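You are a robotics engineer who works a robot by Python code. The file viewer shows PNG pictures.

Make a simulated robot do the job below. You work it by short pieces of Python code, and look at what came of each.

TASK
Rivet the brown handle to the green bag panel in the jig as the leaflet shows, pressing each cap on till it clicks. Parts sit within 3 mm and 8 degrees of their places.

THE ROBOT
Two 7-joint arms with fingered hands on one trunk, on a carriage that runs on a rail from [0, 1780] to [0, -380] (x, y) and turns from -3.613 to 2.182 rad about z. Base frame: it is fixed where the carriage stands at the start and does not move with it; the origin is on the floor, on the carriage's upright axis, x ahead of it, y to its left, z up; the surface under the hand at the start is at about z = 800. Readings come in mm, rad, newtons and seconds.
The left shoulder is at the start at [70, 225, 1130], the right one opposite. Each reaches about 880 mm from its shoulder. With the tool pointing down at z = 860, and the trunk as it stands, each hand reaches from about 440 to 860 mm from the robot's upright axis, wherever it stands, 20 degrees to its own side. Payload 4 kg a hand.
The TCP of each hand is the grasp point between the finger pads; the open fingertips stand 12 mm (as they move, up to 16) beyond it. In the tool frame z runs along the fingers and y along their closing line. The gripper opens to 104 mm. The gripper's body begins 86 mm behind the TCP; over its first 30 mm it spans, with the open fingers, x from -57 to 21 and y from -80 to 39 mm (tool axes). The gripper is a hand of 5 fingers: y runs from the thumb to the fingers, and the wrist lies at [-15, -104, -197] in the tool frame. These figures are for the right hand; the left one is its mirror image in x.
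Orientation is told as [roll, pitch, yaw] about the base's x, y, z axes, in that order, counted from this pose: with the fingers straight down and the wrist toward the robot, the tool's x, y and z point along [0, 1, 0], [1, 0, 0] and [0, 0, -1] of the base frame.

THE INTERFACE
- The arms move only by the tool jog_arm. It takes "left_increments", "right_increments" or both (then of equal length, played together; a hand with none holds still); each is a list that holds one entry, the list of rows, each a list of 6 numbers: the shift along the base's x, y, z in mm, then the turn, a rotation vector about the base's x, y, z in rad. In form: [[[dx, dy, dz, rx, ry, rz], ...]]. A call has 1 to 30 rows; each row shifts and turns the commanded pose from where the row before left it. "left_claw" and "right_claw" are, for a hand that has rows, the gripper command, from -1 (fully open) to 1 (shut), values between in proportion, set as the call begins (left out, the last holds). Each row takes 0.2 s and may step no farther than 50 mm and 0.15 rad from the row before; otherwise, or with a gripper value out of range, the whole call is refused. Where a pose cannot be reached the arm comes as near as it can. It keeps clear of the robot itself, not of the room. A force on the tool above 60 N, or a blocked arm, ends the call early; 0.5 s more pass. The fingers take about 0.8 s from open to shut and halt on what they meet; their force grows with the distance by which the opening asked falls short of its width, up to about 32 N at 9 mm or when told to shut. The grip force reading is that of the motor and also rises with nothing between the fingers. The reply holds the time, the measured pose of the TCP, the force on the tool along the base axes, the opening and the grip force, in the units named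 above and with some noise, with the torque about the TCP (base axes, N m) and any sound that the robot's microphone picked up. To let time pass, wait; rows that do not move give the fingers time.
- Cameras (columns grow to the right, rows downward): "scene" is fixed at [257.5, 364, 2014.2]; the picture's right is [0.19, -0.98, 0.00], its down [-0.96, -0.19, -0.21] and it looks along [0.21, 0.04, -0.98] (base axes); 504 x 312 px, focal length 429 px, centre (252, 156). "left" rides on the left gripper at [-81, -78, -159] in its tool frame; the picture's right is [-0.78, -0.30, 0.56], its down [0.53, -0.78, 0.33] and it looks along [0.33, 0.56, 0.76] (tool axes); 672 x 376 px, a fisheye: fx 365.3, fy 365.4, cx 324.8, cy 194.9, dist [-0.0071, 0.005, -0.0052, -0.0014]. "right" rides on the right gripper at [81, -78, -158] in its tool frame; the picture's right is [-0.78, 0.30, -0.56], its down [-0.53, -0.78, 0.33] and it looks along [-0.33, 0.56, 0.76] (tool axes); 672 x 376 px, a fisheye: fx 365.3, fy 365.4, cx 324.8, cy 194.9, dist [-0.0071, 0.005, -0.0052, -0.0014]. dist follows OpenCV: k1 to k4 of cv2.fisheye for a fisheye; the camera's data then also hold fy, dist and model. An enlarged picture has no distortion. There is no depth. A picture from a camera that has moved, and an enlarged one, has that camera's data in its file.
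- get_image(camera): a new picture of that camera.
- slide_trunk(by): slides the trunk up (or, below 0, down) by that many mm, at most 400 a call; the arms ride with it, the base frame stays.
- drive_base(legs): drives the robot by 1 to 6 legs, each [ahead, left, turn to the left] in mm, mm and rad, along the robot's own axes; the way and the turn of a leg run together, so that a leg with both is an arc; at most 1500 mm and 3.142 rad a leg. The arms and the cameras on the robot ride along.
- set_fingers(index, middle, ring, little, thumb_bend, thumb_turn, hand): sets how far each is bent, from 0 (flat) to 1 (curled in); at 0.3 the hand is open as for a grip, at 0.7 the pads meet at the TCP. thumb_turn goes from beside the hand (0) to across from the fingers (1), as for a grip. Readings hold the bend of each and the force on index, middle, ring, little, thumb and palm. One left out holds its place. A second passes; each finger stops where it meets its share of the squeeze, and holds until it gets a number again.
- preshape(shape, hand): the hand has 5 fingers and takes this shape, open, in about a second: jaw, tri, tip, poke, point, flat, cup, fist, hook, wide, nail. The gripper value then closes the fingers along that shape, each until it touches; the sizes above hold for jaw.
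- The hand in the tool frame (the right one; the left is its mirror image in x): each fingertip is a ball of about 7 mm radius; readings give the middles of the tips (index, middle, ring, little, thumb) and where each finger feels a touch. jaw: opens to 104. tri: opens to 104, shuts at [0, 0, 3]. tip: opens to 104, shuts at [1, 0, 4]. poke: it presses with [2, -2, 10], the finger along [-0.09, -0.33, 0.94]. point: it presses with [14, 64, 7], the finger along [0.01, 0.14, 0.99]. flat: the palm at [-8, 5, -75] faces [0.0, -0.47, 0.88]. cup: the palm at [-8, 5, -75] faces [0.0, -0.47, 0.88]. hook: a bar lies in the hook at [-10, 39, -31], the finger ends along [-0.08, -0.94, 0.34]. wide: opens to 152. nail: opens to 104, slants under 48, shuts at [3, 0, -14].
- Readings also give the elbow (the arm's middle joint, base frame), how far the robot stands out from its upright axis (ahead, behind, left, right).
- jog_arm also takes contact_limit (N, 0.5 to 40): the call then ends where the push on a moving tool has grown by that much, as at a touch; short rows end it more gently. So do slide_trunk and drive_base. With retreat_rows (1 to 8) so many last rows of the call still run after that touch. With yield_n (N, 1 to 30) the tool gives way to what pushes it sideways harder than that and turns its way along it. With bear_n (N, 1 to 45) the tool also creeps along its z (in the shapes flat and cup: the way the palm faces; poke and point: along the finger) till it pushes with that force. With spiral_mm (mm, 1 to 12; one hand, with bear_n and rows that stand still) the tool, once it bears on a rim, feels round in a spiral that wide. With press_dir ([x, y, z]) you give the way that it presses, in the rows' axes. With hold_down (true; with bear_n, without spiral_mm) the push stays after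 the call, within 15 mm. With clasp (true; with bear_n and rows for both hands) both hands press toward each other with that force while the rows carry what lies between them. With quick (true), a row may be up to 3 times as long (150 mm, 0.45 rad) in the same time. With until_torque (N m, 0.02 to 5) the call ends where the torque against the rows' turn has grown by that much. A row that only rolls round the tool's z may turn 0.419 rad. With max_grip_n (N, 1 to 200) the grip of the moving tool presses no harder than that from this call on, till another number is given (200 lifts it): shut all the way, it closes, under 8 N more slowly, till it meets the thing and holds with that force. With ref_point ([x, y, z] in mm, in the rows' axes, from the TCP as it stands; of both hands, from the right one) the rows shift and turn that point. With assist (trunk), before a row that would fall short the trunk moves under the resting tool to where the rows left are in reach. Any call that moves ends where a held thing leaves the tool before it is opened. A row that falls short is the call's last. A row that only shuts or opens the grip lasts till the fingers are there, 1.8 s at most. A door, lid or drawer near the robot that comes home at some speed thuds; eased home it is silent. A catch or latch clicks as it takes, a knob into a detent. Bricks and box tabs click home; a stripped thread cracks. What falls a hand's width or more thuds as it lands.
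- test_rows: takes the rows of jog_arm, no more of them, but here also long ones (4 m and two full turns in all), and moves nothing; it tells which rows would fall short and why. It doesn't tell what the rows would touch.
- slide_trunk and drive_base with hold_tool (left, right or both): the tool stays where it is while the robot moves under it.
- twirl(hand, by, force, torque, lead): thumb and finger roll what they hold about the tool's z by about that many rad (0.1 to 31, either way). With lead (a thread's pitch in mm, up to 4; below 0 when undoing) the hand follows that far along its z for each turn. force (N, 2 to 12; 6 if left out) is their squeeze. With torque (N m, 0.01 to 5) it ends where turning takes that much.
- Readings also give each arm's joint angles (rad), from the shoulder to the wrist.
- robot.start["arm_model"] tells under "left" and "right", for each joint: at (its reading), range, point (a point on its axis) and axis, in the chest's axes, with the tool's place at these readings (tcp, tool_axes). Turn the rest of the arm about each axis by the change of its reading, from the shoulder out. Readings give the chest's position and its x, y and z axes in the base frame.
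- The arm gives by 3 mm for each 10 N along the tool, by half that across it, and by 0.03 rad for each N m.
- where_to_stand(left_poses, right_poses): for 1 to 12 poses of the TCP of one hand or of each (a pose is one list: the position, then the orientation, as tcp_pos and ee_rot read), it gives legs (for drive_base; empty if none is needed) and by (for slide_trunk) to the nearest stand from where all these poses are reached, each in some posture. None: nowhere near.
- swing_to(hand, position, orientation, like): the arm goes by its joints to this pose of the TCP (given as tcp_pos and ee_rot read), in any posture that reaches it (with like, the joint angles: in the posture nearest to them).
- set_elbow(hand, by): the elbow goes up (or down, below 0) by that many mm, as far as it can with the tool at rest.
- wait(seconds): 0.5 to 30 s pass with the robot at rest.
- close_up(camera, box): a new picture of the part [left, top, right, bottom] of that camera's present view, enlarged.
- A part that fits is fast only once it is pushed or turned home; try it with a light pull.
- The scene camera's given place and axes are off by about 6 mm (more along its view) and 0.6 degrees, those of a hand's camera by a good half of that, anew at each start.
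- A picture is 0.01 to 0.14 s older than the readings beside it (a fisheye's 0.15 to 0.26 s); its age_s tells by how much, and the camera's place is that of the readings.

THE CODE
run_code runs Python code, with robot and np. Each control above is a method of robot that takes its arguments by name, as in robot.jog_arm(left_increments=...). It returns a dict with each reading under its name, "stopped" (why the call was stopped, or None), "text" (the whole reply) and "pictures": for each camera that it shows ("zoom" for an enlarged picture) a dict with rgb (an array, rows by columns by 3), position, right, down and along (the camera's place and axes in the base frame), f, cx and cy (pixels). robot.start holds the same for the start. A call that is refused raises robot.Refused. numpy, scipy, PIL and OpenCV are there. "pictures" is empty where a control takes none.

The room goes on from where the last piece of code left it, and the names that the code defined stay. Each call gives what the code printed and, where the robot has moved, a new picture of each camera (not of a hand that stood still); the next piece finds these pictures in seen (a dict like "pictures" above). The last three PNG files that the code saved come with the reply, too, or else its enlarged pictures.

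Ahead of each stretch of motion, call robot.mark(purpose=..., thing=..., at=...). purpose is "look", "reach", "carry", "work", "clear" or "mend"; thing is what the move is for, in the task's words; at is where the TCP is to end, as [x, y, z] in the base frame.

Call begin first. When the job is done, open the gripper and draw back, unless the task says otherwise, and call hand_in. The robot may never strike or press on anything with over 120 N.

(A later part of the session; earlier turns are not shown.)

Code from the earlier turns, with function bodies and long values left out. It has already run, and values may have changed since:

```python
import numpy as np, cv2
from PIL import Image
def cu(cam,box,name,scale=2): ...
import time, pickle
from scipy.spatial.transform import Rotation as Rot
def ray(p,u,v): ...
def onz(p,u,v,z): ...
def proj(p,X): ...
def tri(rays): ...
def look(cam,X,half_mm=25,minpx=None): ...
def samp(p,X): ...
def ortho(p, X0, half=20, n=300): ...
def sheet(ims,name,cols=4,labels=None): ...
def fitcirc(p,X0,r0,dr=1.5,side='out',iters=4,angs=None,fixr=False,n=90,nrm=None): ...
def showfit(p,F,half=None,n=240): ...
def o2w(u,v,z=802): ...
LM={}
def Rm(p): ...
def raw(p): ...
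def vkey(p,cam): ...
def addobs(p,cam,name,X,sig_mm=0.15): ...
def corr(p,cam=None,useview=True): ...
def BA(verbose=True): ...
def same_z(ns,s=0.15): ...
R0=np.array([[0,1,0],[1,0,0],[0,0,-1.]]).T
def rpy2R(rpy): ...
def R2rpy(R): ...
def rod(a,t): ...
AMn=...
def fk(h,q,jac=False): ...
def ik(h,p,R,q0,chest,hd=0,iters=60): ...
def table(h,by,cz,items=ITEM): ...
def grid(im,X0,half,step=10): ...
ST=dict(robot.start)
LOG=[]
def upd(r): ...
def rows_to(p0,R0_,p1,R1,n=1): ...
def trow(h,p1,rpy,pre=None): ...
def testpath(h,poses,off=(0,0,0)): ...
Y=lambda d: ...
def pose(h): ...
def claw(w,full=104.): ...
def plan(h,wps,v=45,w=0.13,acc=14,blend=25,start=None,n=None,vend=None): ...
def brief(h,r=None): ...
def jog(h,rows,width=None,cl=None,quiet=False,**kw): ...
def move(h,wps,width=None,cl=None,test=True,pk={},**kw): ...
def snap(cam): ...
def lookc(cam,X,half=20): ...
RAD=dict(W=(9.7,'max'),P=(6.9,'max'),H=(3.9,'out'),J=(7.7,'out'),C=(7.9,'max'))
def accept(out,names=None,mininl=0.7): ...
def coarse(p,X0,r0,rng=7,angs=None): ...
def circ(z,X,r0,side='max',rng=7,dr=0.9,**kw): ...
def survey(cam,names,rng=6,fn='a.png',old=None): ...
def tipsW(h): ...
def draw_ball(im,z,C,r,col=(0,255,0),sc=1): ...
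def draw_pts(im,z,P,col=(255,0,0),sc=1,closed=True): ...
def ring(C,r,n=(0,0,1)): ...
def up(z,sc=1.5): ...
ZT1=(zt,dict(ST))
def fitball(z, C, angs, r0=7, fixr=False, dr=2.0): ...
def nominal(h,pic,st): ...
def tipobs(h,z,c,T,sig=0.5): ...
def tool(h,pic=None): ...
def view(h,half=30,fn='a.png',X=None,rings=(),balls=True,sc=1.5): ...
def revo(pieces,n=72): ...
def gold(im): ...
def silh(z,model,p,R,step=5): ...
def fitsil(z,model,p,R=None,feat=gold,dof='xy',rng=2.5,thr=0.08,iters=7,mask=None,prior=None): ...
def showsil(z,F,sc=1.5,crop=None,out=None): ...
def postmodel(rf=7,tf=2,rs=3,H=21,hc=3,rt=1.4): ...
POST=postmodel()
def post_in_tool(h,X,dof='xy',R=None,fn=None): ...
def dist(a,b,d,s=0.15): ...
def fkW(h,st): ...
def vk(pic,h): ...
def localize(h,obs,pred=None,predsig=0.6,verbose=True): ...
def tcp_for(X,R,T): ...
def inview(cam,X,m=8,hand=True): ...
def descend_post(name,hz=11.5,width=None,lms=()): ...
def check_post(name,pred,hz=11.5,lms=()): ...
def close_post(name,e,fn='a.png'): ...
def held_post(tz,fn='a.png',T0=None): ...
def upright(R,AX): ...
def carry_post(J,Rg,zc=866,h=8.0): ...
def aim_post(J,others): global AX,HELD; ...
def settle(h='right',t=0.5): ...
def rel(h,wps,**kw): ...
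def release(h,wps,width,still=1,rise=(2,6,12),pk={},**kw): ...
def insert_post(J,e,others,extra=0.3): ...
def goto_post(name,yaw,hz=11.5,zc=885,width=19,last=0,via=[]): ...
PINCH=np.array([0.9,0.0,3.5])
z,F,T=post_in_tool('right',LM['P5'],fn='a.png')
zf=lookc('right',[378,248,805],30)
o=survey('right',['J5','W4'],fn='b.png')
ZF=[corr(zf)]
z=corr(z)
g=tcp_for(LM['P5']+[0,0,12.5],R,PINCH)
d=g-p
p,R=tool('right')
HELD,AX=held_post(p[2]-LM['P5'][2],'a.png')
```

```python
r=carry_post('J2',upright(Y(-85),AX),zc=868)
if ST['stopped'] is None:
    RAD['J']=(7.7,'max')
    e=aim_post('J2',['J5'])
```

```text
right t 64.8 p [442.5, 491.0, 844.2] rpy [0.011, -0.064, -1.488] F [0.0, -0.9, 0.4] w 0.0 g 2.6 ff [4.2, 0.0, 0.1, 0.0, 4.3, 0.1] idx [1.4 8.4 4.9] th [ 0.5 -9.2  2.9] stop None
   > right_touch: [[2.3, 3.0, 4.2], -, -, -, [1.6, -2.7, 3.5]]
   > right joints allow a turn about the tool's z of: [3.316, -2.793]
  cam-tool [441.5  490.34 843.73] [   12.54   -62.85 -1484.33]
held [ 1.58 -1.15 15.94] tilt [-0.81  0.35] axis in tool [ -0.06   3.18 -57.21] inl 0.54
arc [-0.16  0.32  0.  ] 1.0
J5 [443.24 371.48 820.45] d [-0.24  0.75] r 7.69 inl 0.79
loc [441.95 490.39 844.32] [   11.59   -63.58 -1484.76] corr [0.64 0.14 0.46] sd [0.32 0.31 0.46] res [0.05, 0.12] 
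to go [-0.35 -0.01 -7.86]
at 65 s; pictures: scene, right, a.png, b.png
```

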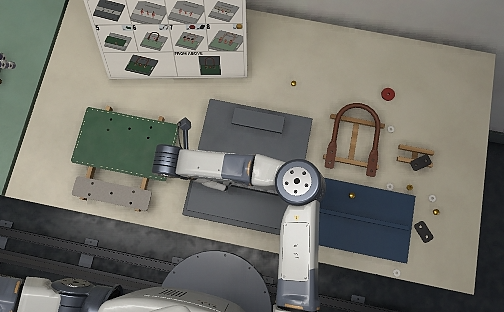

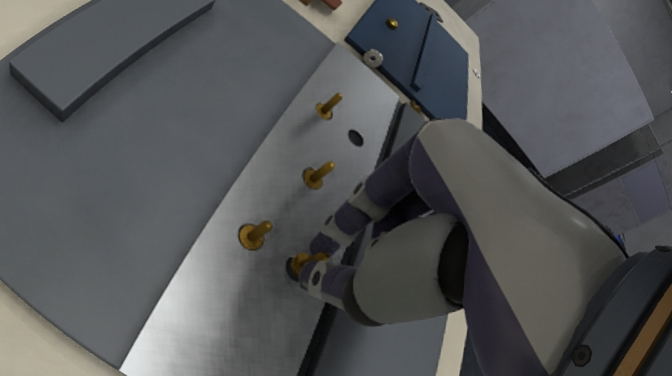

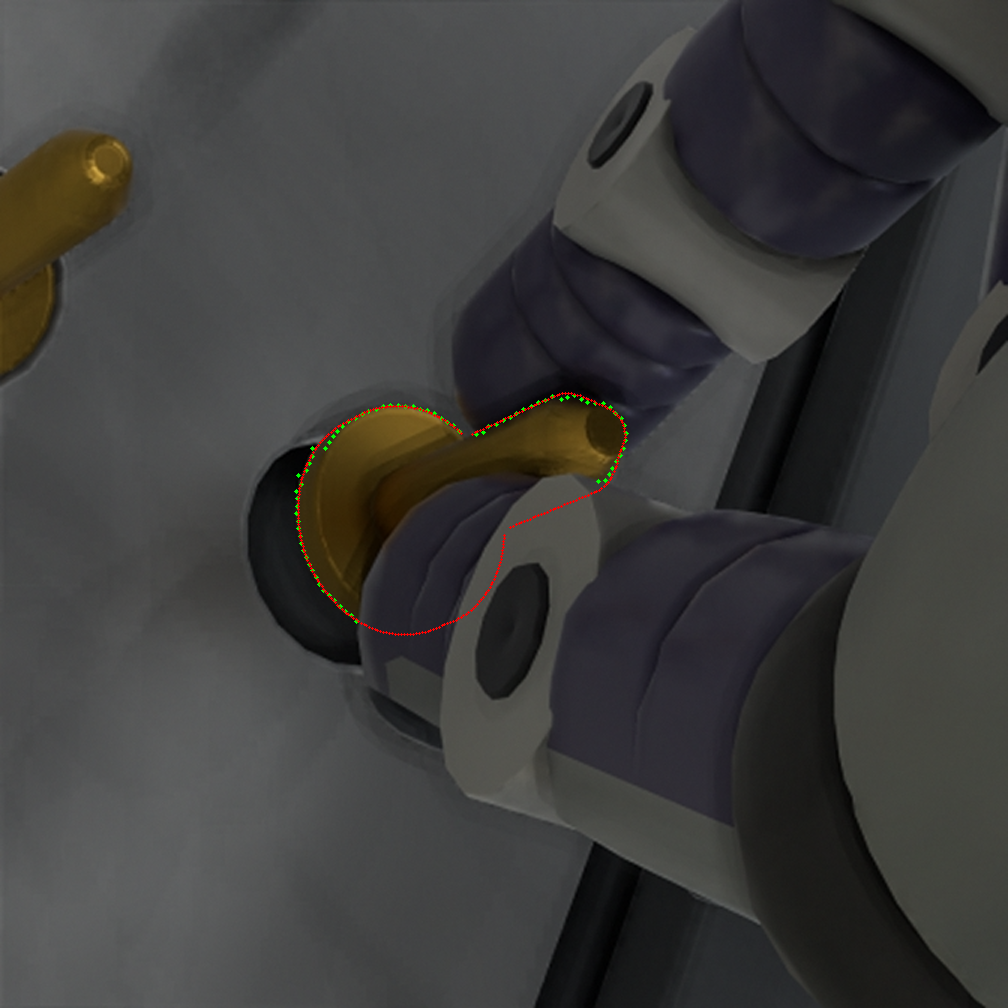

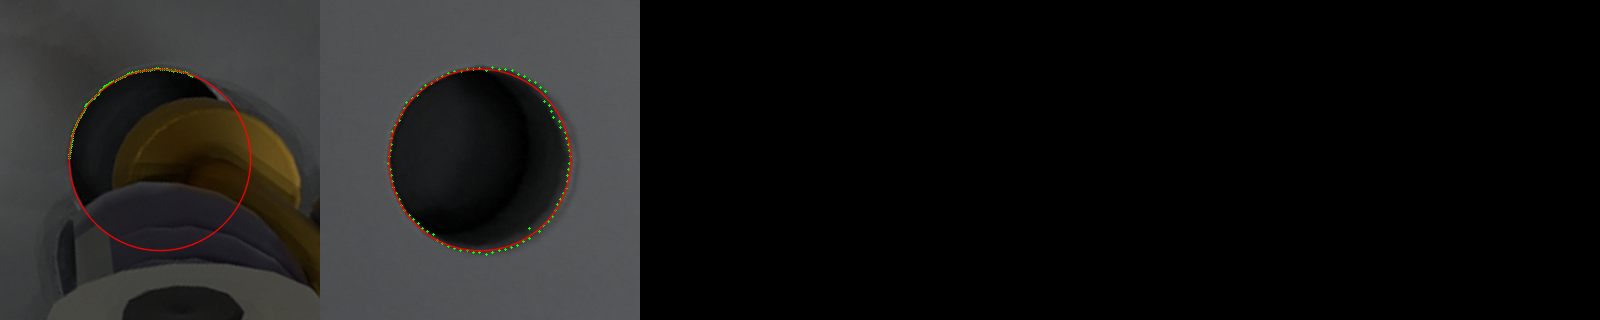

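```python
insert_post('J2',e+[-0.1,-0.15,0],['J5'],extra=1.0)
```

```text
right t 66.8 p [442.8, 491.4, 836.4] rpy [0.012, -0.065, -1.486] F [0.5, 0.2, 1.6] w 0.0 g 3.1 ff [4.6, 0.1, 0.0, 0.1, 4.3, 0.0] idx [1.4 8.4 4.9] th [ 0.5 -9.2  2.9] stop None
   > right_touch: [[2.1, 2.3, 4.6], -, -, -, [1.5, -3.0, 4.5]]
   > right joints allow a turn about the tool's z of: [3.316, -2.793]
J5 [444.75 371.26 820.45] d [1.27 0.52] r 7.77 inl 0.86
loc [441.32 490.83 836.03] [   12.24   -64.65 -1486.02] corr [-0.79 -0.45  0.12] sd [0.37 0.47 0.38] res [0.12] vs pred [-0.19  0.6   0.57]
flange - pocket [-0.27  0.43 -0.43]
at 67 s; pictures: scene, right, a.png, b.png
```

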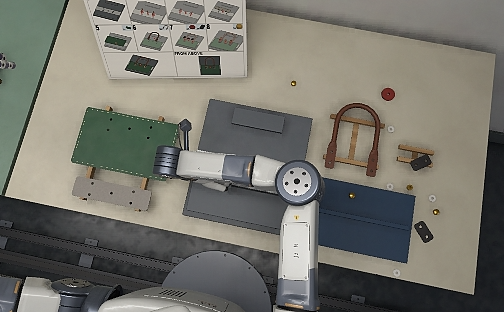

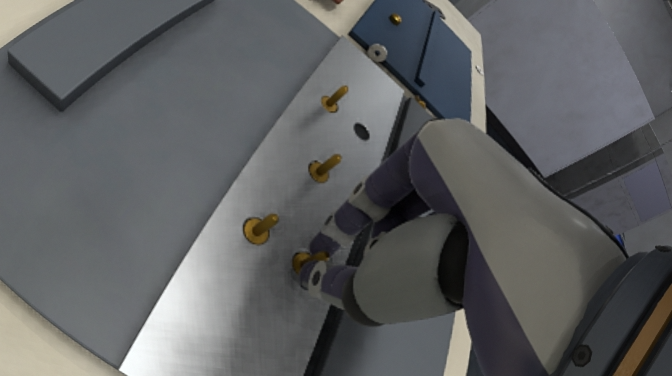

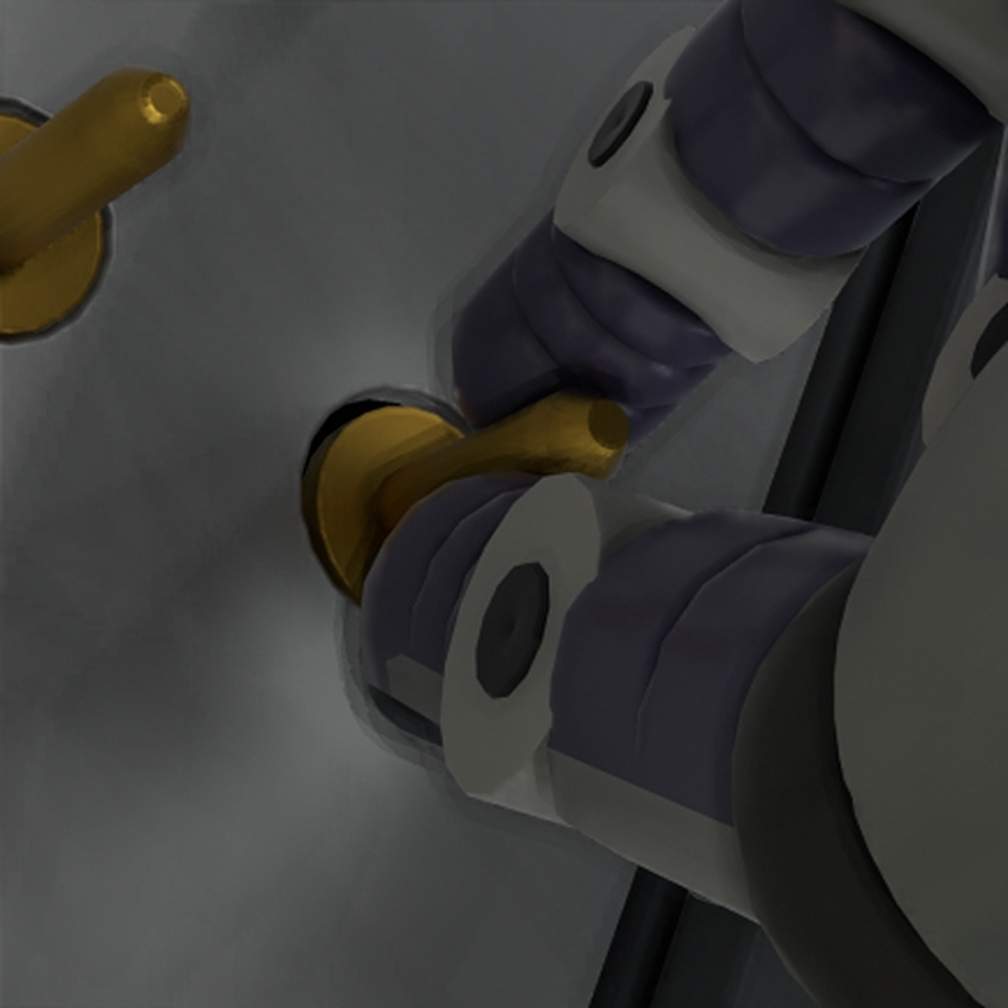

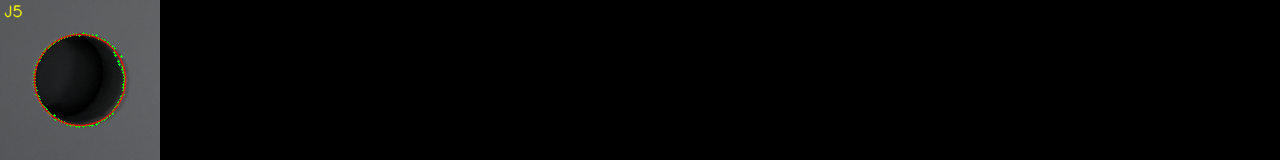

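```python
r=jog('right',[[0.2,-0.6,-0.2,0,0,0]],contact_limit=2); settle()
z=view('right',half=20,fn='c.png',balls=False)
TZ=801.4
zf=corr(ZF[0])
c0=onz(zf,372/1.5,465/1.5,TZ+7.3); t0=onz(zf,452/1.5,300/1.5,TZ+3); print(c0,t0)
ax=(t0-c0)/np.linalg.norm(t0-c0)
def R_axis(ax):
    ax=np.array(ax,float)/np.linalg.norm(ax); rv=np.cross([0,0,1.],ax); s=np.linalg.norm(rv)
    return Rot.from_rotvec(rv/max(s,1e-9)*np.arctan2(s,ax[2])).as_matrix()
ax[2]=-0.215*np.linalg.norm(ax[:2])/0.977
p0=c0+2*ax; p0[2]=TZ+6.8
FF=fitsil(zf,POST,p0,R_axis(ax),dof='xyc'); print(FF['p'],FF['R'][:,2],FF['inl'])
Image.fromarray(showsil(zf,FF)).save('a.png')
# tucked finger geometry from the hand camera
r=robot.close_up(camera='right',box=[290,110,490,310]); zh=corr(r['pictures']['zoom'],'right'); Image.fromarray(up(zh)).save('b.png')
print(ST['right_fingertips'],ST['right_joint angles'])
```

```text
right t 67.6 p [442.7, 491.2, 836.3] rpy [0.012, -0.065, -1.486] F [-0.4, -0.7, 2.6] w 0.0 g 6.2 ff [6.3, 0.0, 0.0, 0.0, 7.3, 0.1] idx [1.4 8.4 4.9] th [-0.2 -7.8  4.1] stop None
   > right_touch: [[1.8, 2.7, 4.9], -, -, -, [0.9, -3.3, 4.6]]
   > right joints allow a turn about the tool's z of: [3.316, -2.793]
[389.74 256.14 808.7 ] [393.23 234.55 804.4 ]
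[390.03 254.17 808.2 ] [ 0.1  -0.97 -0.21] 0.46534653465346537
[[0.6, 7.1, 5.2], [-9.2, -1.5, -58.4], [-25.5, -4.7, -65.7], [-37.2, -5.2, -69.5], [-0.2, -9.0, 4.6]] [1.555, -0.068, -1.848, 1.545, -1.62, 2.004, -0.042]
at 68 s; pictures: scene, c.png, a.png, b.png
```

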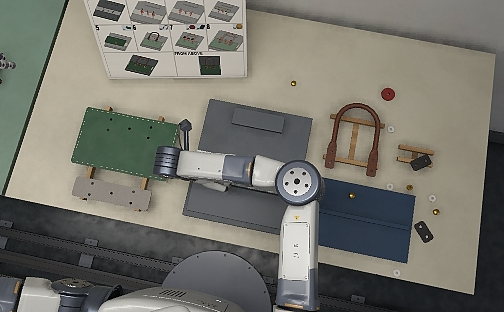

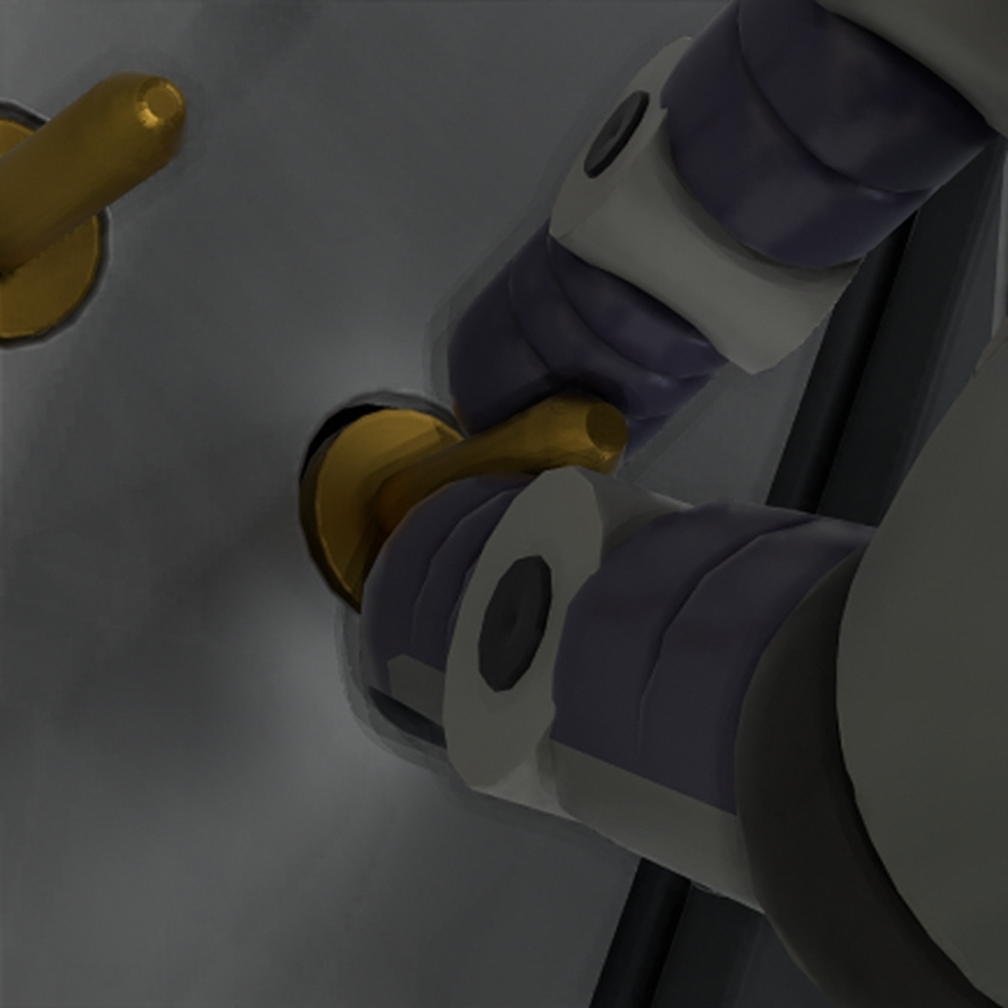

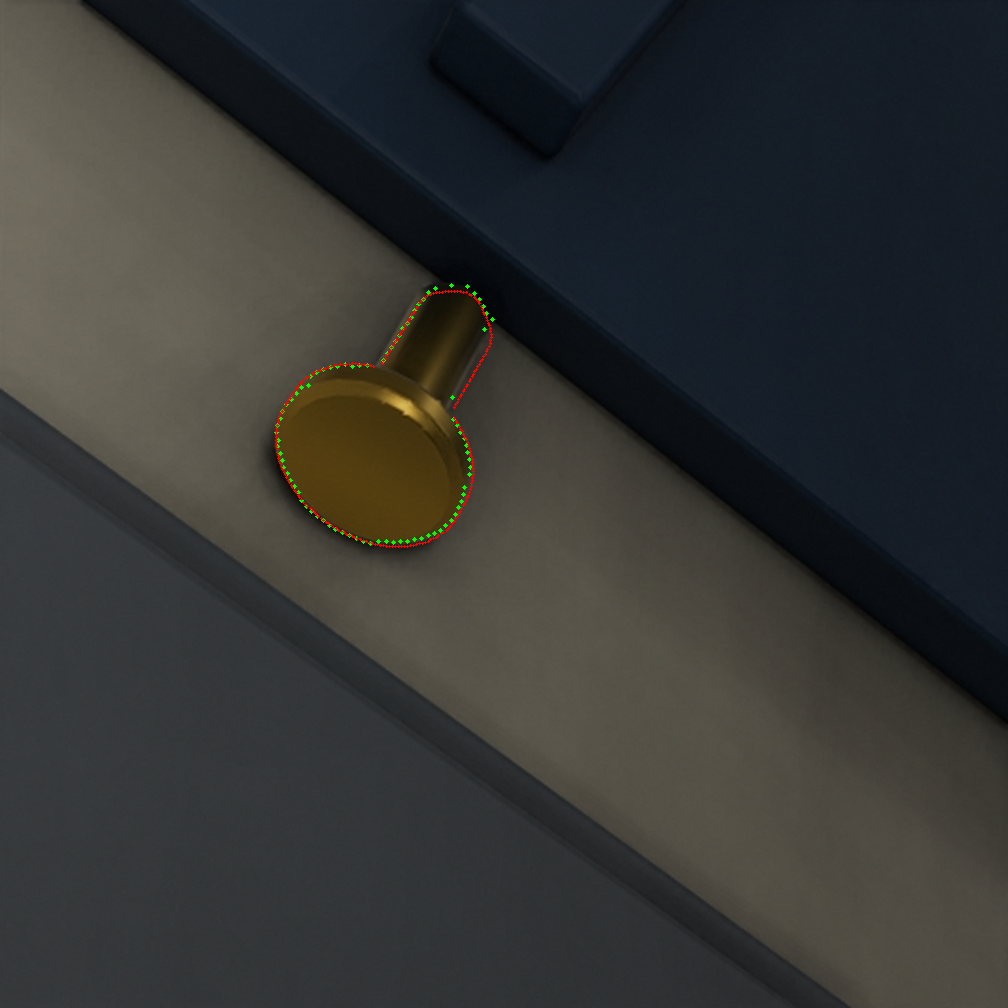

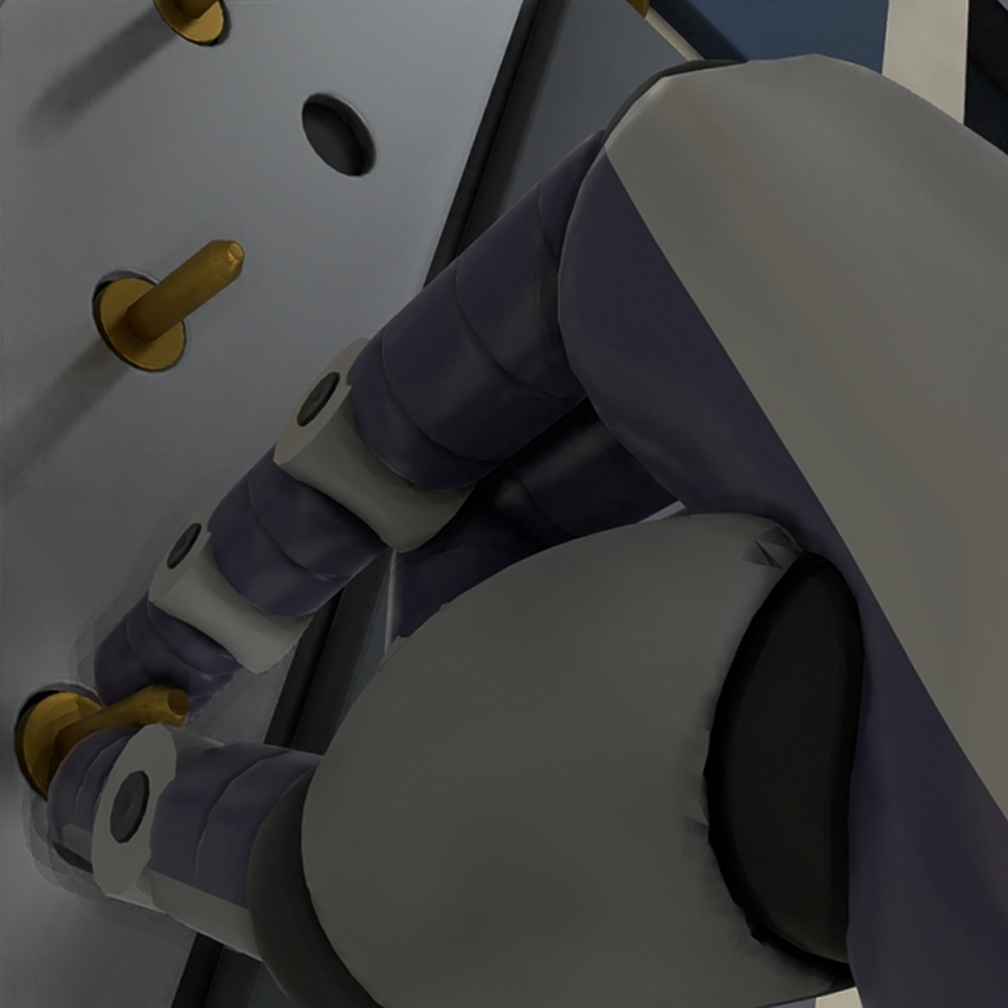

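```python
for st in LOG:
    print(st['time_s'],st['right_width'],st['right_bend'],st['right_fingertips'][1:4])
zt=corr(ZT1[0]); p,R=tool('right',zt)
def on_tool_x(z,u,v,x,p,R):
    o,d=ray(z,u,v); o=(o-p)@R; d=d@R; return o+d*(x-o[0])/d[0]
print('mid joint',on_tool_x(zt,818/1.5,377/1.5,-2,p,R),'index dip',on_tool_x(zt,611/1.5,122/1.5,8.5,p,R),'thumb ip',on_tool_x(zt,428/1.5,790/1.5,9,p,R))
p,R=tool('right')
print('index dip',on_tool_x(zh,184/1.5,545/1.5,9,p,R),'pip',on_tool_x(zh,318/1.5,398/1.5,11,p,R),'thumb ip',on_tool_x(zh,128/1.5,805/1.5,9,p,R))
```

```text
0.9 102.8 [0.31, 0.9, 0.93, 0.92, 0.3, 0.97] [[-9.2, -3.8, -41.3], [-25.5, -6.0, -51.2], [-37.8, -7.8, -55.5]]
3.1 45.0 [0.53, 0.93, 0.95, 0.96, 0.53, 1.0] [[-9.4, -4.3, -47.7], [-24.7, -6.8, -55.4], [-36.2, -8.0, -61.0]]
5.3 24.0 [0.61, 0.93, 0.95, 0.96, 0.6, 1.0] [[-9.4, -4.3, -47.7], [-24.7, -6.8, -55.4], [-35.4, -8.1, -61.7]]
6.6 14.5 [0.64, 0.93, 0.95, 0.96, 0.65, 1.0] [[-9.4, -4.3, -47.7], [-24.7, -6.8, -55.4], [-35.4, -8.1, -61.7]]
7.3 14.5 [0.64, 0.93, 0.95, 0.96, 0.65, 1.0] [[-9.4, -4.3, -47.7], [-24.7, -6.8, -55.4], [-35.4, -8.1, -61.7]]
9.3 1.6 [0.68, 0.99, 1.0, 1.0, 0.69, 1.0] [[-9.1, -2.4, -56.0], [-23.9, -7.1, -62.9], [-35.6, -7.1, -69.1]]
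11.3 1.6 [0.68, 1.0, 1.0, 1.0, 0.69, 1.0] [[-8.3, -2.8, -59.6], [-24.4, -3.4, -66.0], [-36.6, -4.8, -71.1]]
14.3 1.6 [0.68, 1.0, 1.0, 1.0, 0.69, 1.0] [[-8.3, -2.8, -59.6], [-24.4, -3.4, -66.0], [-36.6, -4.8, -71.1]]
16.4 1.6 [0.68, 1.0, 1.0, 1.0, 0.69, 1.0] [[-8.3, -2.8, -59.6], [-24.4, -3.4, -66.0], [-36.6, -4.8, -71.1]]
18.2 0.2 [0.68, 1.0, 1.0, 1.0, 0.7, 1.0] [[-8.3, -2.8, -59.6], [-24.4, -3.4, -66.0], [-36.6, -4.8, -71.1]]
23.5 16.8 [0.62, 0.93, 0.95, 0.96, 0.63, 1.0] [[-8.1, -3.8, -47.9], [-24.6, -6.6, -56.4], [-35.9, -7.5, -61.1]]
24.9 16.8 [0.62, 0.93, 0.95, 0.96, 0.63, 1.0] [[-8.1, -3.8, -47.9], [-24.6, -6.6, -56.4], [-35.9, -7.5, -61.1]]
25.6 15.1 [0.7, 0.94, 0.96, 0.97, 0.64, 1.0] [[-7.3, -4.0, -48.9], [-24.6, -6.8, -56.7], [-36.0, -7.8, -63.7]]
26.8 7.2 [0.7, 1.0, 1.0, 1.0, 0.68, 1.0] [[-8.2, -3.1, -58.6], [-25.3, -6.4, -65.4], [-36.6, -5.8, -69.3]]
29.3 8.2 [0.7, 1.0, 1.0, 1.0, 0.67, 1.0] [[-8.2, -3.1, -58.6], [-25.0, -4.2, -65.6], [-37.5, -5.7, -71.3]]
29.8 8.2 [0.7, 1.0, 1.0, 1.0, 0.67, 1.0] [[-8.2, -3.1, -58.6], [-25.0, -4.2, -65.6], [-37.5, -5.7, -71.3]]
31.4 8.2 [0.7, 1.0, 1.0, 1.0, 0.67, 1.0] [[-8.2, -3.1, -58.6], [-25.0, -4.2, -65.6], [-37.5, -5.7, -71.3]]
36.4 17.8 [0.62, 0.93, 0.95, 0.96, 0.64, 1.0] [[-8.7, -3.5, -46.7], [-24.9, -6.4, -56.4], [-36.6, -7.7, -62.2]]
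36.9 17.8 [0.62, 0.93, 0.95, 0.96, 0.64, 1.0] [[-8.7, -3.5, -46.7], [-24.9, -6.4, -56.4], [-36.6, -7.7, -62.2]]
38.5 0.0 [0.67, 0.97, 0.99, 1.0, 0.7, 1.0] [[-8.5, -4.0, -53.1], [-24.9, -6.7, -61.1], [-36.3, -8.2, -67.7]]
42.9 2.4 [0.68, 0.97, 0.99, 1.0, 0.69, 1.0] [[-8.5, -4.0, -53.1], [-24.2, -5.0, -60.8], [-35.8, -6.8, -67.0]]
43.4 2.4 [0.68, 0.97, 0.99, 1.0, 0.69, 1.0] [[-8.5, -4.0, -53.1], [-24.2, -5.0, -60.8], [-35.8, -6.8, -67.0]]
44.8 2.4 [0.68, 0.97, 0.99, 1.0, 0.69, 1.0] [[-8.5, -4.0, -53.1], [-24.2, -5.0, -60.8], [-35.8, -6.8, -67.0]]
45.4 2.4 [0.68, 0.97, 0.99, 1.0, 0.69, 1.0] [[-8.5, -4.0, -53.1], [-24.2, -5.0, -60.8], [-35.8, -6.8, -67.0]]
50.2 18.9 [0.62, 0.93, 0.95, 0.96, 0.62, 1.0] [[-9.1, -3.0, -47.0], [-24.9, -7.9, -54.2], [-37.1, -7.8, -61.6]]
50.7 18.9 [0.62, 0.93, 0.95, 0.96, 0.62, 1.0] [[-9.1, -3.0, -47.0], [-24.9, -7.9, -54.2], [-37.1, -7.8, -61.6]]
51.3 18.9 [0.62, 0.93, 0.95, 0.96, 0.62, 1.0] [[-9.1, -3.0, -47.0], [-24.9, -7.9, -54.2], [-37.1, -7.8, -61.6]]
53.2 0.0 [0.67, 0.98, 0.99, 1.0, 0.68, 1.0] [[-8.9, -2.6, -53.9], [-24.9, -5.6, -61.5], [-37.2, -6.5, -67.1]]
55.3 0.0 [0.7, 1.0, 1.0, 1.0, 0.7, 1.0] [[-9.1, -1.9, -57.8], [-25.1, -4.2, -65.2], [-37.4, -6.7, -69.5]]
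55.9 0.0 [0.69, 0.96, 0.97, 0.99, 0.7, 1.0] [[-8.8, -3.4, -51.3], [-24.8, -6.6, -59.6], [-37.5, -8.4, -65.2]]
57.8 15.3 [0.63, 0.93, 0.95, 0.96, 0.64, 1.0] [[-8.9, -3.0, -47.2], [-24.8, -7.6, -54.6], [-36.6, -8.2, -61.4]]
58.3 15.3 [0.63, 0.93, 0.95, 0.96, 0.64, 1.0] [[-8.9, -3.0, -47.2], [-24.8, -7.6, -54.6], [-36.6, -8.2, -61.4]]
59.4 15.3 [0.63, 0.93, 0.95, 0.96, 0.64, 1.0] [[-8.9, -3.0, -47.2], [-24.8, -7.6, -54.6], [-36.6, -8.2, -61.4]]
59.9 15.3 [0.63, 0.93, 0.95, 0.96, 0.64, 1.0] [[-8.9, -3.0, -47.2], [-24.8, -7.6, -54.6], [-36.6, -8.2, -61.4]]
61.9 0.0 [0.66, 0.98, 1.0, 1.0, 0.7, 1.0] [[-8.8, -2.7, -54.6], [-25.5, -6.1, -61.5], [-36.7, -7.2, -68.0]]
64.8 0.0 [0.67, 0.98, 1.0, 1.0, 0.7, 1.0] [[-8.8, -2.7, -54.6], [-25.3, -5.3, -62.0], [-36.0, -6.4, -67.9]]
65.3 0.0 [0.67, 0.97, 0.99, 1.0, 0.7, 1.0] [[-9.1, -2.8, -54.1], [-24.7, -6.0, -60.8], [-37.0, -7.6, -67.5]]
66.8 0.0 [0.67, 0.97, 0.99, 1.0, 0.7, 1.0] [[-9.1, -2.8, -54.1], [-24.7, -6.0, -60.8], [-37.0, -7.6, -67.5]]
67.6 0.0 [0.67, 0.98, 1.0, 1.0, 0.7, 1.0] [[-9.4, -2.4, -55.4], [-24.8, -4.7, -63.0], [-36.1, -6.8, -67.7]]
68.1 0.0 [0.68, 1.0, 1.0, 1.0, 0.7, 1.0] [[-9.2, -1.5, -58.4], [-25.5, -4.7, -65.7], [-37.2, -5.2, -69.5]]
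mid joint [ -2.     2.64 -32.16] index dip [ 8.5  26.97 -9.86] thumb ip [  9.   -31.03 -17.79]
index dip [ 9.   15.14 -8.62] pip [ 11.    24.85 -30.73] thumb ip [  9.   -17.79 -16.  ]
at 68 s; pictures: none, as the robot has not moved
```

```python
def YT(yaw,tilt,pitch=0):
    # tilt>0: hand leans to its little-finger side (right hand); tilt<0: camera side down
    return Rot.from_euler('z',yaw,degrees=True).as_matrix()@Rot.from_euler('y',pitch,degrees=True).as_matrix()@Rot.from_euler('x',tilt,degrees=True).as_matrix()@R0
print(YT(6,33)[:,2])
def bestik(h,p,R,chest,n=12,seed=0,q0=None):
    rng=np.random.default_rng(seed); out=[]
    lo,hi=AMn[h]['rng'].T
    for i in range(n):
        q,e,mg,P=ik(h,p,R,q0 if (i==0 and q0 is not None) else rng.uniform(lo,hi),np.array(chest))
        if e<1: out.append((round(mg,2),q.round(2),P[3].round(0)))
    return out
chest=[0,478,1130]; q0=ST['right_joint angles']
pk=np.array([390.8,247,811.5])
for o_ in bestik('right',pk,YT(6,33),chest,q0=q0): print('pick',o_)
for yw in(-20,0,20,45,70,90):
    q,e,mg,P=ik('right',[443,371,832],YT(yw,-52),q0,np.array(chest)); print('place',yw,round(e,1),round(mg,2),q,P[3])
p,R=tool('right')
for yw in (0,15,30):
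    r=testpath('right',[(p+[0,0,50],R),(pk+[0,0,70],YT(6,33)),(pk,YT(6,33)),(pk+[0,0,60],YT(6,33)),([443,371,870],YT(yw,-52)),([443,371,832],YT(yw,-52))]); print(r['text'])
```

```text
[-0.06  0.54 -0.84]
pick (np.float64(0.23), array([ 0.9 ,  1.53, -1.52,  2.28, -2.3 ,  0.32, -1.97]), array([  96.,  -86., 1111.]))
pick (np.float64(0.12), array([ 1.81, -0.24,  2.45,  2.28, -0.93, -1.62, -2.09]), array([ 397.,  322., 1195.]))
pick (np.float64(0.12), array([ 1.81, -0.24,  2.45,  2.28, -0.93, -1.62, -2.09]), array([ 397.,  322., 1195.]))
pick (np.float64(0.0), array([ 0.  , -0.11,  0.59,  2.28, -2.38,  1.87,  3.  ]), array([ 87., 278., 791.]))
pick (np.float64(0.0), array([ 0.  , -0.11,  0.59,  2.28, -2.39,  1.88,  3.  ]), array([ 88., 279., 791.]))
pick (np.float64(0.23), array([-0.38,  1.38, -0.14,  2.28, -2.1 ,  0.47, -2.27]), array([  64.,  -80., 1061.]))
pick (np.float64(0.23), array([ 0.22,  1.52, -0.81,  2.28, -2.25,  0.34, -2.04]), array([  90.,  -86., 1103.]))
pick (np.float64(0.23), array([ 0.73,  1.53, -1.34,  2.28, -2.29,  0.32, -1.99]), array([  95.,  -86., 1109.]))
pick (np.float64(0.19), array([-0.87,  2.37, -0.18,  2.28, -1.1 , -0.59, -2.75]), array([ 268.,   14., 1271.]))
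pick (np.float64(0.23), array([-0.81,  2.07, -0.06,  2.28,  2.28,  0.32, -0.01]), array([ 202.,  -45., 1227.]))
pick (np.float64(0.23), array([ 0.95,  1.53, -1.56,  2.28,  0.84, -0.31,  1.17]), array([  96.,  -86., 1111.]))
place -20 0.0 0.18 [ 1.78 -0.13 -2.3   1.7  -1.68  1.83 -1.35] [ 400.96  311.07 1185.35]
place 0 0.0 0.23 [ 1.81 -0.1  -2.32  1.92 -1.94  1.78 -1.41] [ 400.36  303.09 1195.73]
place 20 0.0 0.2 [ 1.82 -0.05 -2.37  2.13 -2.25  1.74 -1.48] [ 401.83  282.87 1200.46]
place 45 0.0 0.09 [ 1.81  0.12 -2.47  2.34 -2.76  1.66 -1.67] [ 402.87  225.96 1196.59]
place 70 218.4 0.0 [ 1.42  0.78 -2.12  2.49 -2.86  1.3  -2.52] [ 319.65   26.46 1081.78]
place 90 147.6 0.0 [ 1.08  1.07 -1.71  2.41 -2.86  0.69 -3.  ] [ 226.84  -36.33 1042.49]
right hand would fall short: row 2, 3, 4, 5 (row 2: joint 4 at its end (1 is at the shoulder); short by 104.0 mm and 0.698 rad; another posture of the arm reaches the last pose; with assist the robot looks for a place from which the rows are in reach)
right fingertips at the last pose, as now bent (base frame): [[449.0, 366.0, 827.0], [440.0, 410.0, 873.0], [437.0, 405.0, 890.0], [437.0, 402.0, 903.0], [433.0, 366.0, 828.0]]
right hand would fall short: row 2, 3, 4, 5 (row 2: joint 4 at its end (1 is at the shoulder); short by 104.0 mm and 0.698 rad; another posture of the arm reaches the last pose; with assist the robot looks for a place from which the rows are in reach)
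right fingertips at the last pose, as now bent (base frame): [[450.0, 368.0, 827.0], [430.0, 408.0, 873.0], [428.0, 403.0, 890.0], [429.0, 400.0, 903.0], [435.0, 364.0, 828.0]]
right hand would fall short: row 2, 3, 4, 5 (row 2: joint 4 at its end (1 is at the shoulder); short by 104.0 mm and 0.698 rad; another posture of the arm reaches the last pose; with assist the robot looks for a place from which the rows are in reach)
right fingertips at the last pose, as now bent (base frame): [[450.0, 370.0, 827.0], [420.0, 403.0, 873.0], [420.0, 398.0, 890.0], [422.0, 395.0, 903.0], [436.0, 362.0, 828.0]]
at 68 s; pictures: scene
```

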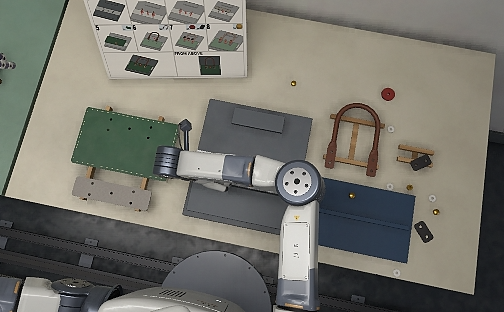

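```python
def short(r): 
    t=r['text'].split('right fingertips')[0].split('left fingertips')[0].strip().replace('\n',' | ')
    return t[:200]
def testseq(h,poses,off,start_up=50):
    p=np.array(ST[h+'_tcp_pos']);R=rpy2R(ST[h+'_ee_rot']);rows=[[0,0,start_up,0,0,0]];p=p+[0,0,start_up]
    for p1,R1 in poses:
        p1=np.array(p1,float)-off; rows+=rows_to(p,R,p1,R1);p,R=p1,R1
    return robot.test_rows(**{h+'_increments':[[[float(x) for x in r] for r in rows]]})
seq=[(pk+[0,0,70],YT(6,33)),(pk,YT(6,33)),(pk+[0,0,60],YT(6,33)),([443,371,870],YT(15,-52)),([443,371,832],YT(15,-52))]
for dy in(-400,-300,-200,0,100,200):
    for dz in(0,120,220):
        print(dy,dz,short(testseq('right',seq,np.array([0,dy,dz]))))
```

```text
-400 0 right hand would fall short: row 5, 6 (row 5: the arm would meet the robot's body; short by 67.0 mm and 0.75 rad; no clear posture reaches the last pose from here; with assist the robot looks for a pl
-400 120 right hand would fall short: row 3, 4, 5, 6 (row 3: joint 5 at its end (1 is at the shoulder); short by 69.0 mm and 0.017 rad; no clear posture reaches the last pose from here; with assist the robot l
-400 220 right hand would fall short: row 2, 3, 4, 5, 6 (row 2: joint 3, 5 at its end (1 is at the shoulder); short by 21.0 mm and 0.14 rad; no clear posture reaches the last pose from here; with assist the ro
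-300 0 right hand would fall short: row 3, 5, 6 (row 3: joint 5 at its end (1 is at the shoulder); short by 6.0 mm and 0.0 rad; no clear posture reaches the last pose from here; it does with the tool turned 
-300 120 right hand would fall short: row 2, 3, 4, 5, 6 (row 2: joint 5 at its end (1 is at the shoulder); short by 16.0 mm and 0.175 rad; no clear posture reaches the last pose from here; with assist the robo
-300 220 right hand would fall short: row 2, 3, 4, 5, 6 (row 2: joint 3, 5 at its end (1 is at the shoulder); short by 40.0 mm and 0.279 rad; no clear posture reaches the last pose from here; with assist the r
-200 0 right hand would fall short: row 6 (row 6: the arm would meet the robot's body; short by 30.0 mm and 0.0 rad; the last pose is in reach with the trunk moved by -150.0 mm; with assist the robot looks f
-200 120 right hand would fall short: row 2, 3, 4, 5, 6 (row 2: joint 5 at its end (1 is at the shoulder); short by 27.0 mm and 0.314 rad; the last pose is in reach with the trunk moved by -250.0 mm; with assi
-200 220 right hand would fall short: row 2, 3, 4, 5, 6 (row 2: joint 3, 5 at its end (1 is at the shoulder); short by 59.0 mm and 0.419 rad; the last pose is in reach with the trunk moved by -350.0 mm; with a
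0 0 right hand would fall short: row 2, 3, 4, 5 (row 2: joint 4 at its end (1 is at the shoulder); short by 104.0 mm and 0.698 rad; another posture of the arm reaches the last pose; with assist the robot 
0 120 right hand would fall short: row 5 (row 5: joint 5 at its end (1 is at the shoulder); short by 81.0 mm and 0.908 rad; another posture of the arm reaches the last pose; with assist the robot looks for 
0 220 right hand would fall short: row 2, 3, 4, 5 (row 2: joint 3, 5 at its end (1 is at the shoulder); short by 124.0 mm and 0.611 rad; another posture of the arm reaches the last pose; with assist the rob
100 0 right hand would fall short: row 2, 3 (row 2: joint 4 at its end (1 is at the shoulder); short by 166.0 mm and 0.785 rad; another posture of the arm reaches the last pose; with assist the robot looks 
100 120 right hand would fall short: row 2, 3, 4, 5, 6 (row 2: joint 7 at its end (1 is at the shoulder); short by 10.0 mm and 0.052 rad; another posture of the arm reaches the last pose; with assist the robo
100 220 right hand would fall short: row 2, 3, 5, 6 (row 2: joint 5 at its end (1 is at the shoulder); short by 169.0 mm and 0.681 rad; another posture of the arm reaches the last pose; with assist the robot 
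200 0 right hand would fall short: row 2, 3, 4, 5 (row 2: joint 4 at its end (1 is at the shoulder); short by 225.0 mm and 0.838 rad; another posture of the arm reaches the last pose; with assist the robot 
200 120 right hand would fall short: row 2, 3, 4, 5, 6 (row 2: joint 7 at its end (1 is at the shoulder); short by 47.0 mm and 0.175 rad; another posture of the arm reaches the last pose; with assist the robo
200 220 right hand would fall short: row 2, 5, 6 (row 2: joint 5 at its end (1 is at the shoulder); short by 212.0 mm and 0.716 rad; another posture of the arm reaches the last pose; with assist the robot loo
at 68 s; pictures: scene
```

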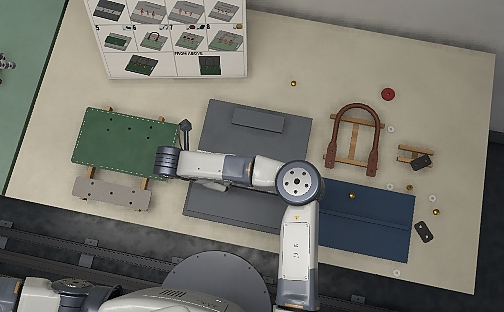

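```python
t=time.time()
for dy,dz in[(0,0),(0,60),(0,120),(-100,0),(-100,60),(-150,0),(-150,-60)]:
    for my in(-45,-20,15):
        seq=[([430,290,875],YT(-40,15)),(pk+[0,-10,32],YT(6,33)),(pk,YT(6,33)),(pk+[0,0,35],YT(6,33)),([440,300,862],YT(my,-10)),([443,371,862],YT(10,-52)),([443,371,832],YT(10,-52))]
        print(dy,dz,my,short(testseq('right',seq,np.array([0,dy,dz])))[:150])
print(time.time()-t)
```

```text
0 0 -45 right hand would fall short: row 3 (row 3: joint 4 at its end (1 is at the shoulder); short by 66.0 mm and 0.768 rad; another posture of the arm reach
0 0 -20 right hand would fall short: row 3 (row 3: joint 4 at its end (1 is at the shoulder); short by 66.0 mm and 0.768 rad; another posture of the arm reach
0 0 15 right hand would fall short: row 3 (row 3: joint 4 at its end (1 is at the shoulder); short by 66.0 mm and 0.768 rad; another posture of the arm reach
0 60 -45 every row is in reach
0 60 -20 every row is in reach
0 60 15 every row is in reach
0 120 -45 right hand would fall short: row 3, 4, 5, 6 (row 3: joint 3, 5 at its end (1 is at the shoulder); short by 63.0 mm and 0.733 rad; another posture of t
0 120 -20 right hand would fall short: row 3, 4, 5, 6 (row 3: joint 3, 5 at its end (1 is at the shoulder); short by 63.0 mm and 0.733 rad; another posture of t
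0 120 15 right hand would fall short: row 3, 4, 5, 6 (row 3: joint 3, 5 at its end (1 is at the shoulder); short by 63.0 mm and 0.733 rad; another posture of t
-100 0 -45 right hand would fall short: row 3 (row 3: joint 4 at its end (1 is at the shoulder); short by 41.0 mm and 0.489 rad; another posture of the arm reach
-100 0 -20 right hand would fall short: row 3 (row 3: joint 4 at its end (1 is at the shoulder); short by 41.0 mm and 0.489 rad; another posture of the arm reach
-100 0 15 right hand would fall short: row 3 (row 3: joint 4 at its end (1 is at the shoulder); short by 41.0 mm and 0.489 rad; another posture of the arm reach
-100 60 -45 right hand would fall short: row 3 (row 3: joint 5 at its end (1 is at the shoulder); short by 36.0 mm and 0.419 rad; another posture of the arm reach
-100 60 -20 right hand would fall short: row 3 (row 3: joint 5 at its end (1 is at the shoulder); short by 36.0 mm and 0.419 rad; another posture of the arm reach
-100 60 15 right hand would fall short: row 3 (row 3: joint 5 at its end (1 is at the shoulder); short by 36.0 mm and 0.419 rad; another posture of the arm reach
-150 0 -45 every row is in reach
-150 0 -20 every row is in reach
-150 0 15 every row is in reach
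-150 -60 -45 right hand would fall short: row 3, 4, 5, 6 (row 3: joint 4 at its end (1 is at the shoulder); short by 39.0 mm and 0.436 rad; another posture of the 
-150 -60 -20 right hand would fall short: row 3, 4, 5, 6 (row 3: joint 4 at its end (1 is at the shoulder); short by 39.0 mm and 0.436 rad; another posture of the 
-150 -60 15 right hand would fall short: row 3, 4, 5, 6 (row 3: joint 4 at its end (1 is at the shoulder); short by 39.0 mm and 0.436 rad; another posture of the 
11.679744720458984
at 68 s; pictures: scene
```

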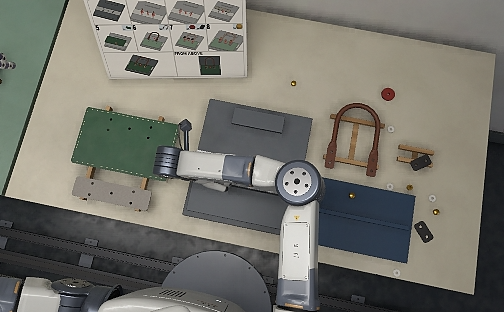

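```python
for dz in(40,50,60,70,80,90,100):
    res=[]
    for via in([430,290,875],[440,260,870],[420,300,870]):
        seq=[(via,YT(-40,15)),(pk+[0,-10,32],YT(6,33)),(pk,YT(6,33)),(pk+[0,0,35],YT(6,33)),([430,300,862],YT(5,-10)),([443,371,862],YT(10,-52)),([443,371,832],YT(10,-52))]
        res.append(short(testseq('right',seq,np.array([0,0,dz]),start_up=5))[:75].replace('right hand would fall short',''))
    print(dz,res)
```

```text
40 ['every row is in reach', 'every row is in reach', 'every row is in reach']
50 ['every row is in reach', 'every row is in reach', 'every row is in reach']
60 ['every row is in reach', 'every row is in reach', 'every row is in reach']
70 ['every row is in reach', 'every row is in reach', ': row 3 (row 3: joint 5 at its end (1 is at the ']
80 [': row 3 (row 3: joint 5 at its end (1 is at the ', ': row 3 (row 3: joint 5 at its end (1 is at the ', ': row 3, 4 (row 3: joint 5 at its end (1 is at t']
90 [': row 3, 4 (row 3: joint 5 at its end (1 is at t', ': row 3 (row 3: joint 5 at its end (1 is at the ', ': row 3, 4, 5, 6 (row 3: joint 3, 5 at its end (']
100 [': row 3, 4, 5, 6 (row 3: joint 3, 5 at its end (', ': row 3, 4 (row 3: joint 5 at its end (1 is at t', ': row 3, 4, 5, 6 (row 3: joint 3, 5 at its end (']
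at 68 s; pictures: scene
```

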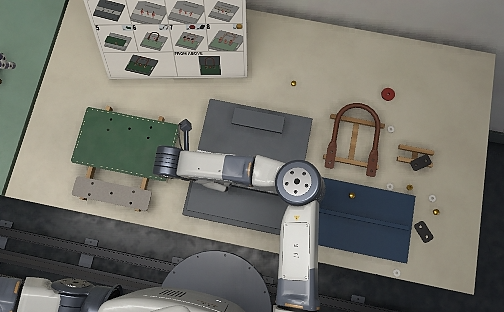

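```python
robot.mark(purpose='clear',thing='rivet post',at=[442,491,892])
r=jog('right',[[0]*6,[0,0,2,0,0,0],[0,0,4,0,0,0]],width=20)
r=upd(robot.slide_trunk(by=52)); snap('right'); print(ST['chest position'],ST['right_tcp_pos'])
robot.mark(purpose='mend',thing='fallen rivet post',at=[391,247,812])
r=rel('right',[([435,280,880],YT(-38,15)),(pk+[0,-8,34],YT(6,33)),(pk+[0,-2,20],YT(6,33))],pk=dict(v=40,acc=10))
z=view('right',half=40,fn='a.png',balls=False)
print(ST['right_joint angles'])
```

```text
right t 69.8 p [442.5, 489.3, 840.9] rpy [0.012, -0.065, -1.486] F [0.2, 0.2, -0.4] w 21.6 g 0.2 ff [0.1, 0.0, 0.0, 0.0, 0.1, 0.1] idx [-0.6 17.5  3.9] th [  0.6 -17.7   3.6] stop None
   > right joints allow a turn about the tool's z of: [3.316, -2.793]
[0.2, 479.5, 1177.4] [441.1, 489.4, 892.6]
right t 75.4 p [390.7, 243.0, 831.7] rpy [0.572, -0.002, 0.101] F [-0.1, -0.6, 0.5] w 21.6 g 0.1 ff [0.1, 0.0, 0.0, 0.0, 0.1, 0.1] idx [-0.6 17.5  3.9] th [  0.6 -17.7   3.6] stop None
   > right joints allow a turn about the tool's z of: [5.934, 0.0]
  cam-tool [389.24 244.03 832.87] [572.91   0.91 102.5 ]
[1.375, 1.492, -2.082, 2.229, -2.553, 0.239, -1.744]
at 76 s; pictures: scene, right, left, a.png
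```

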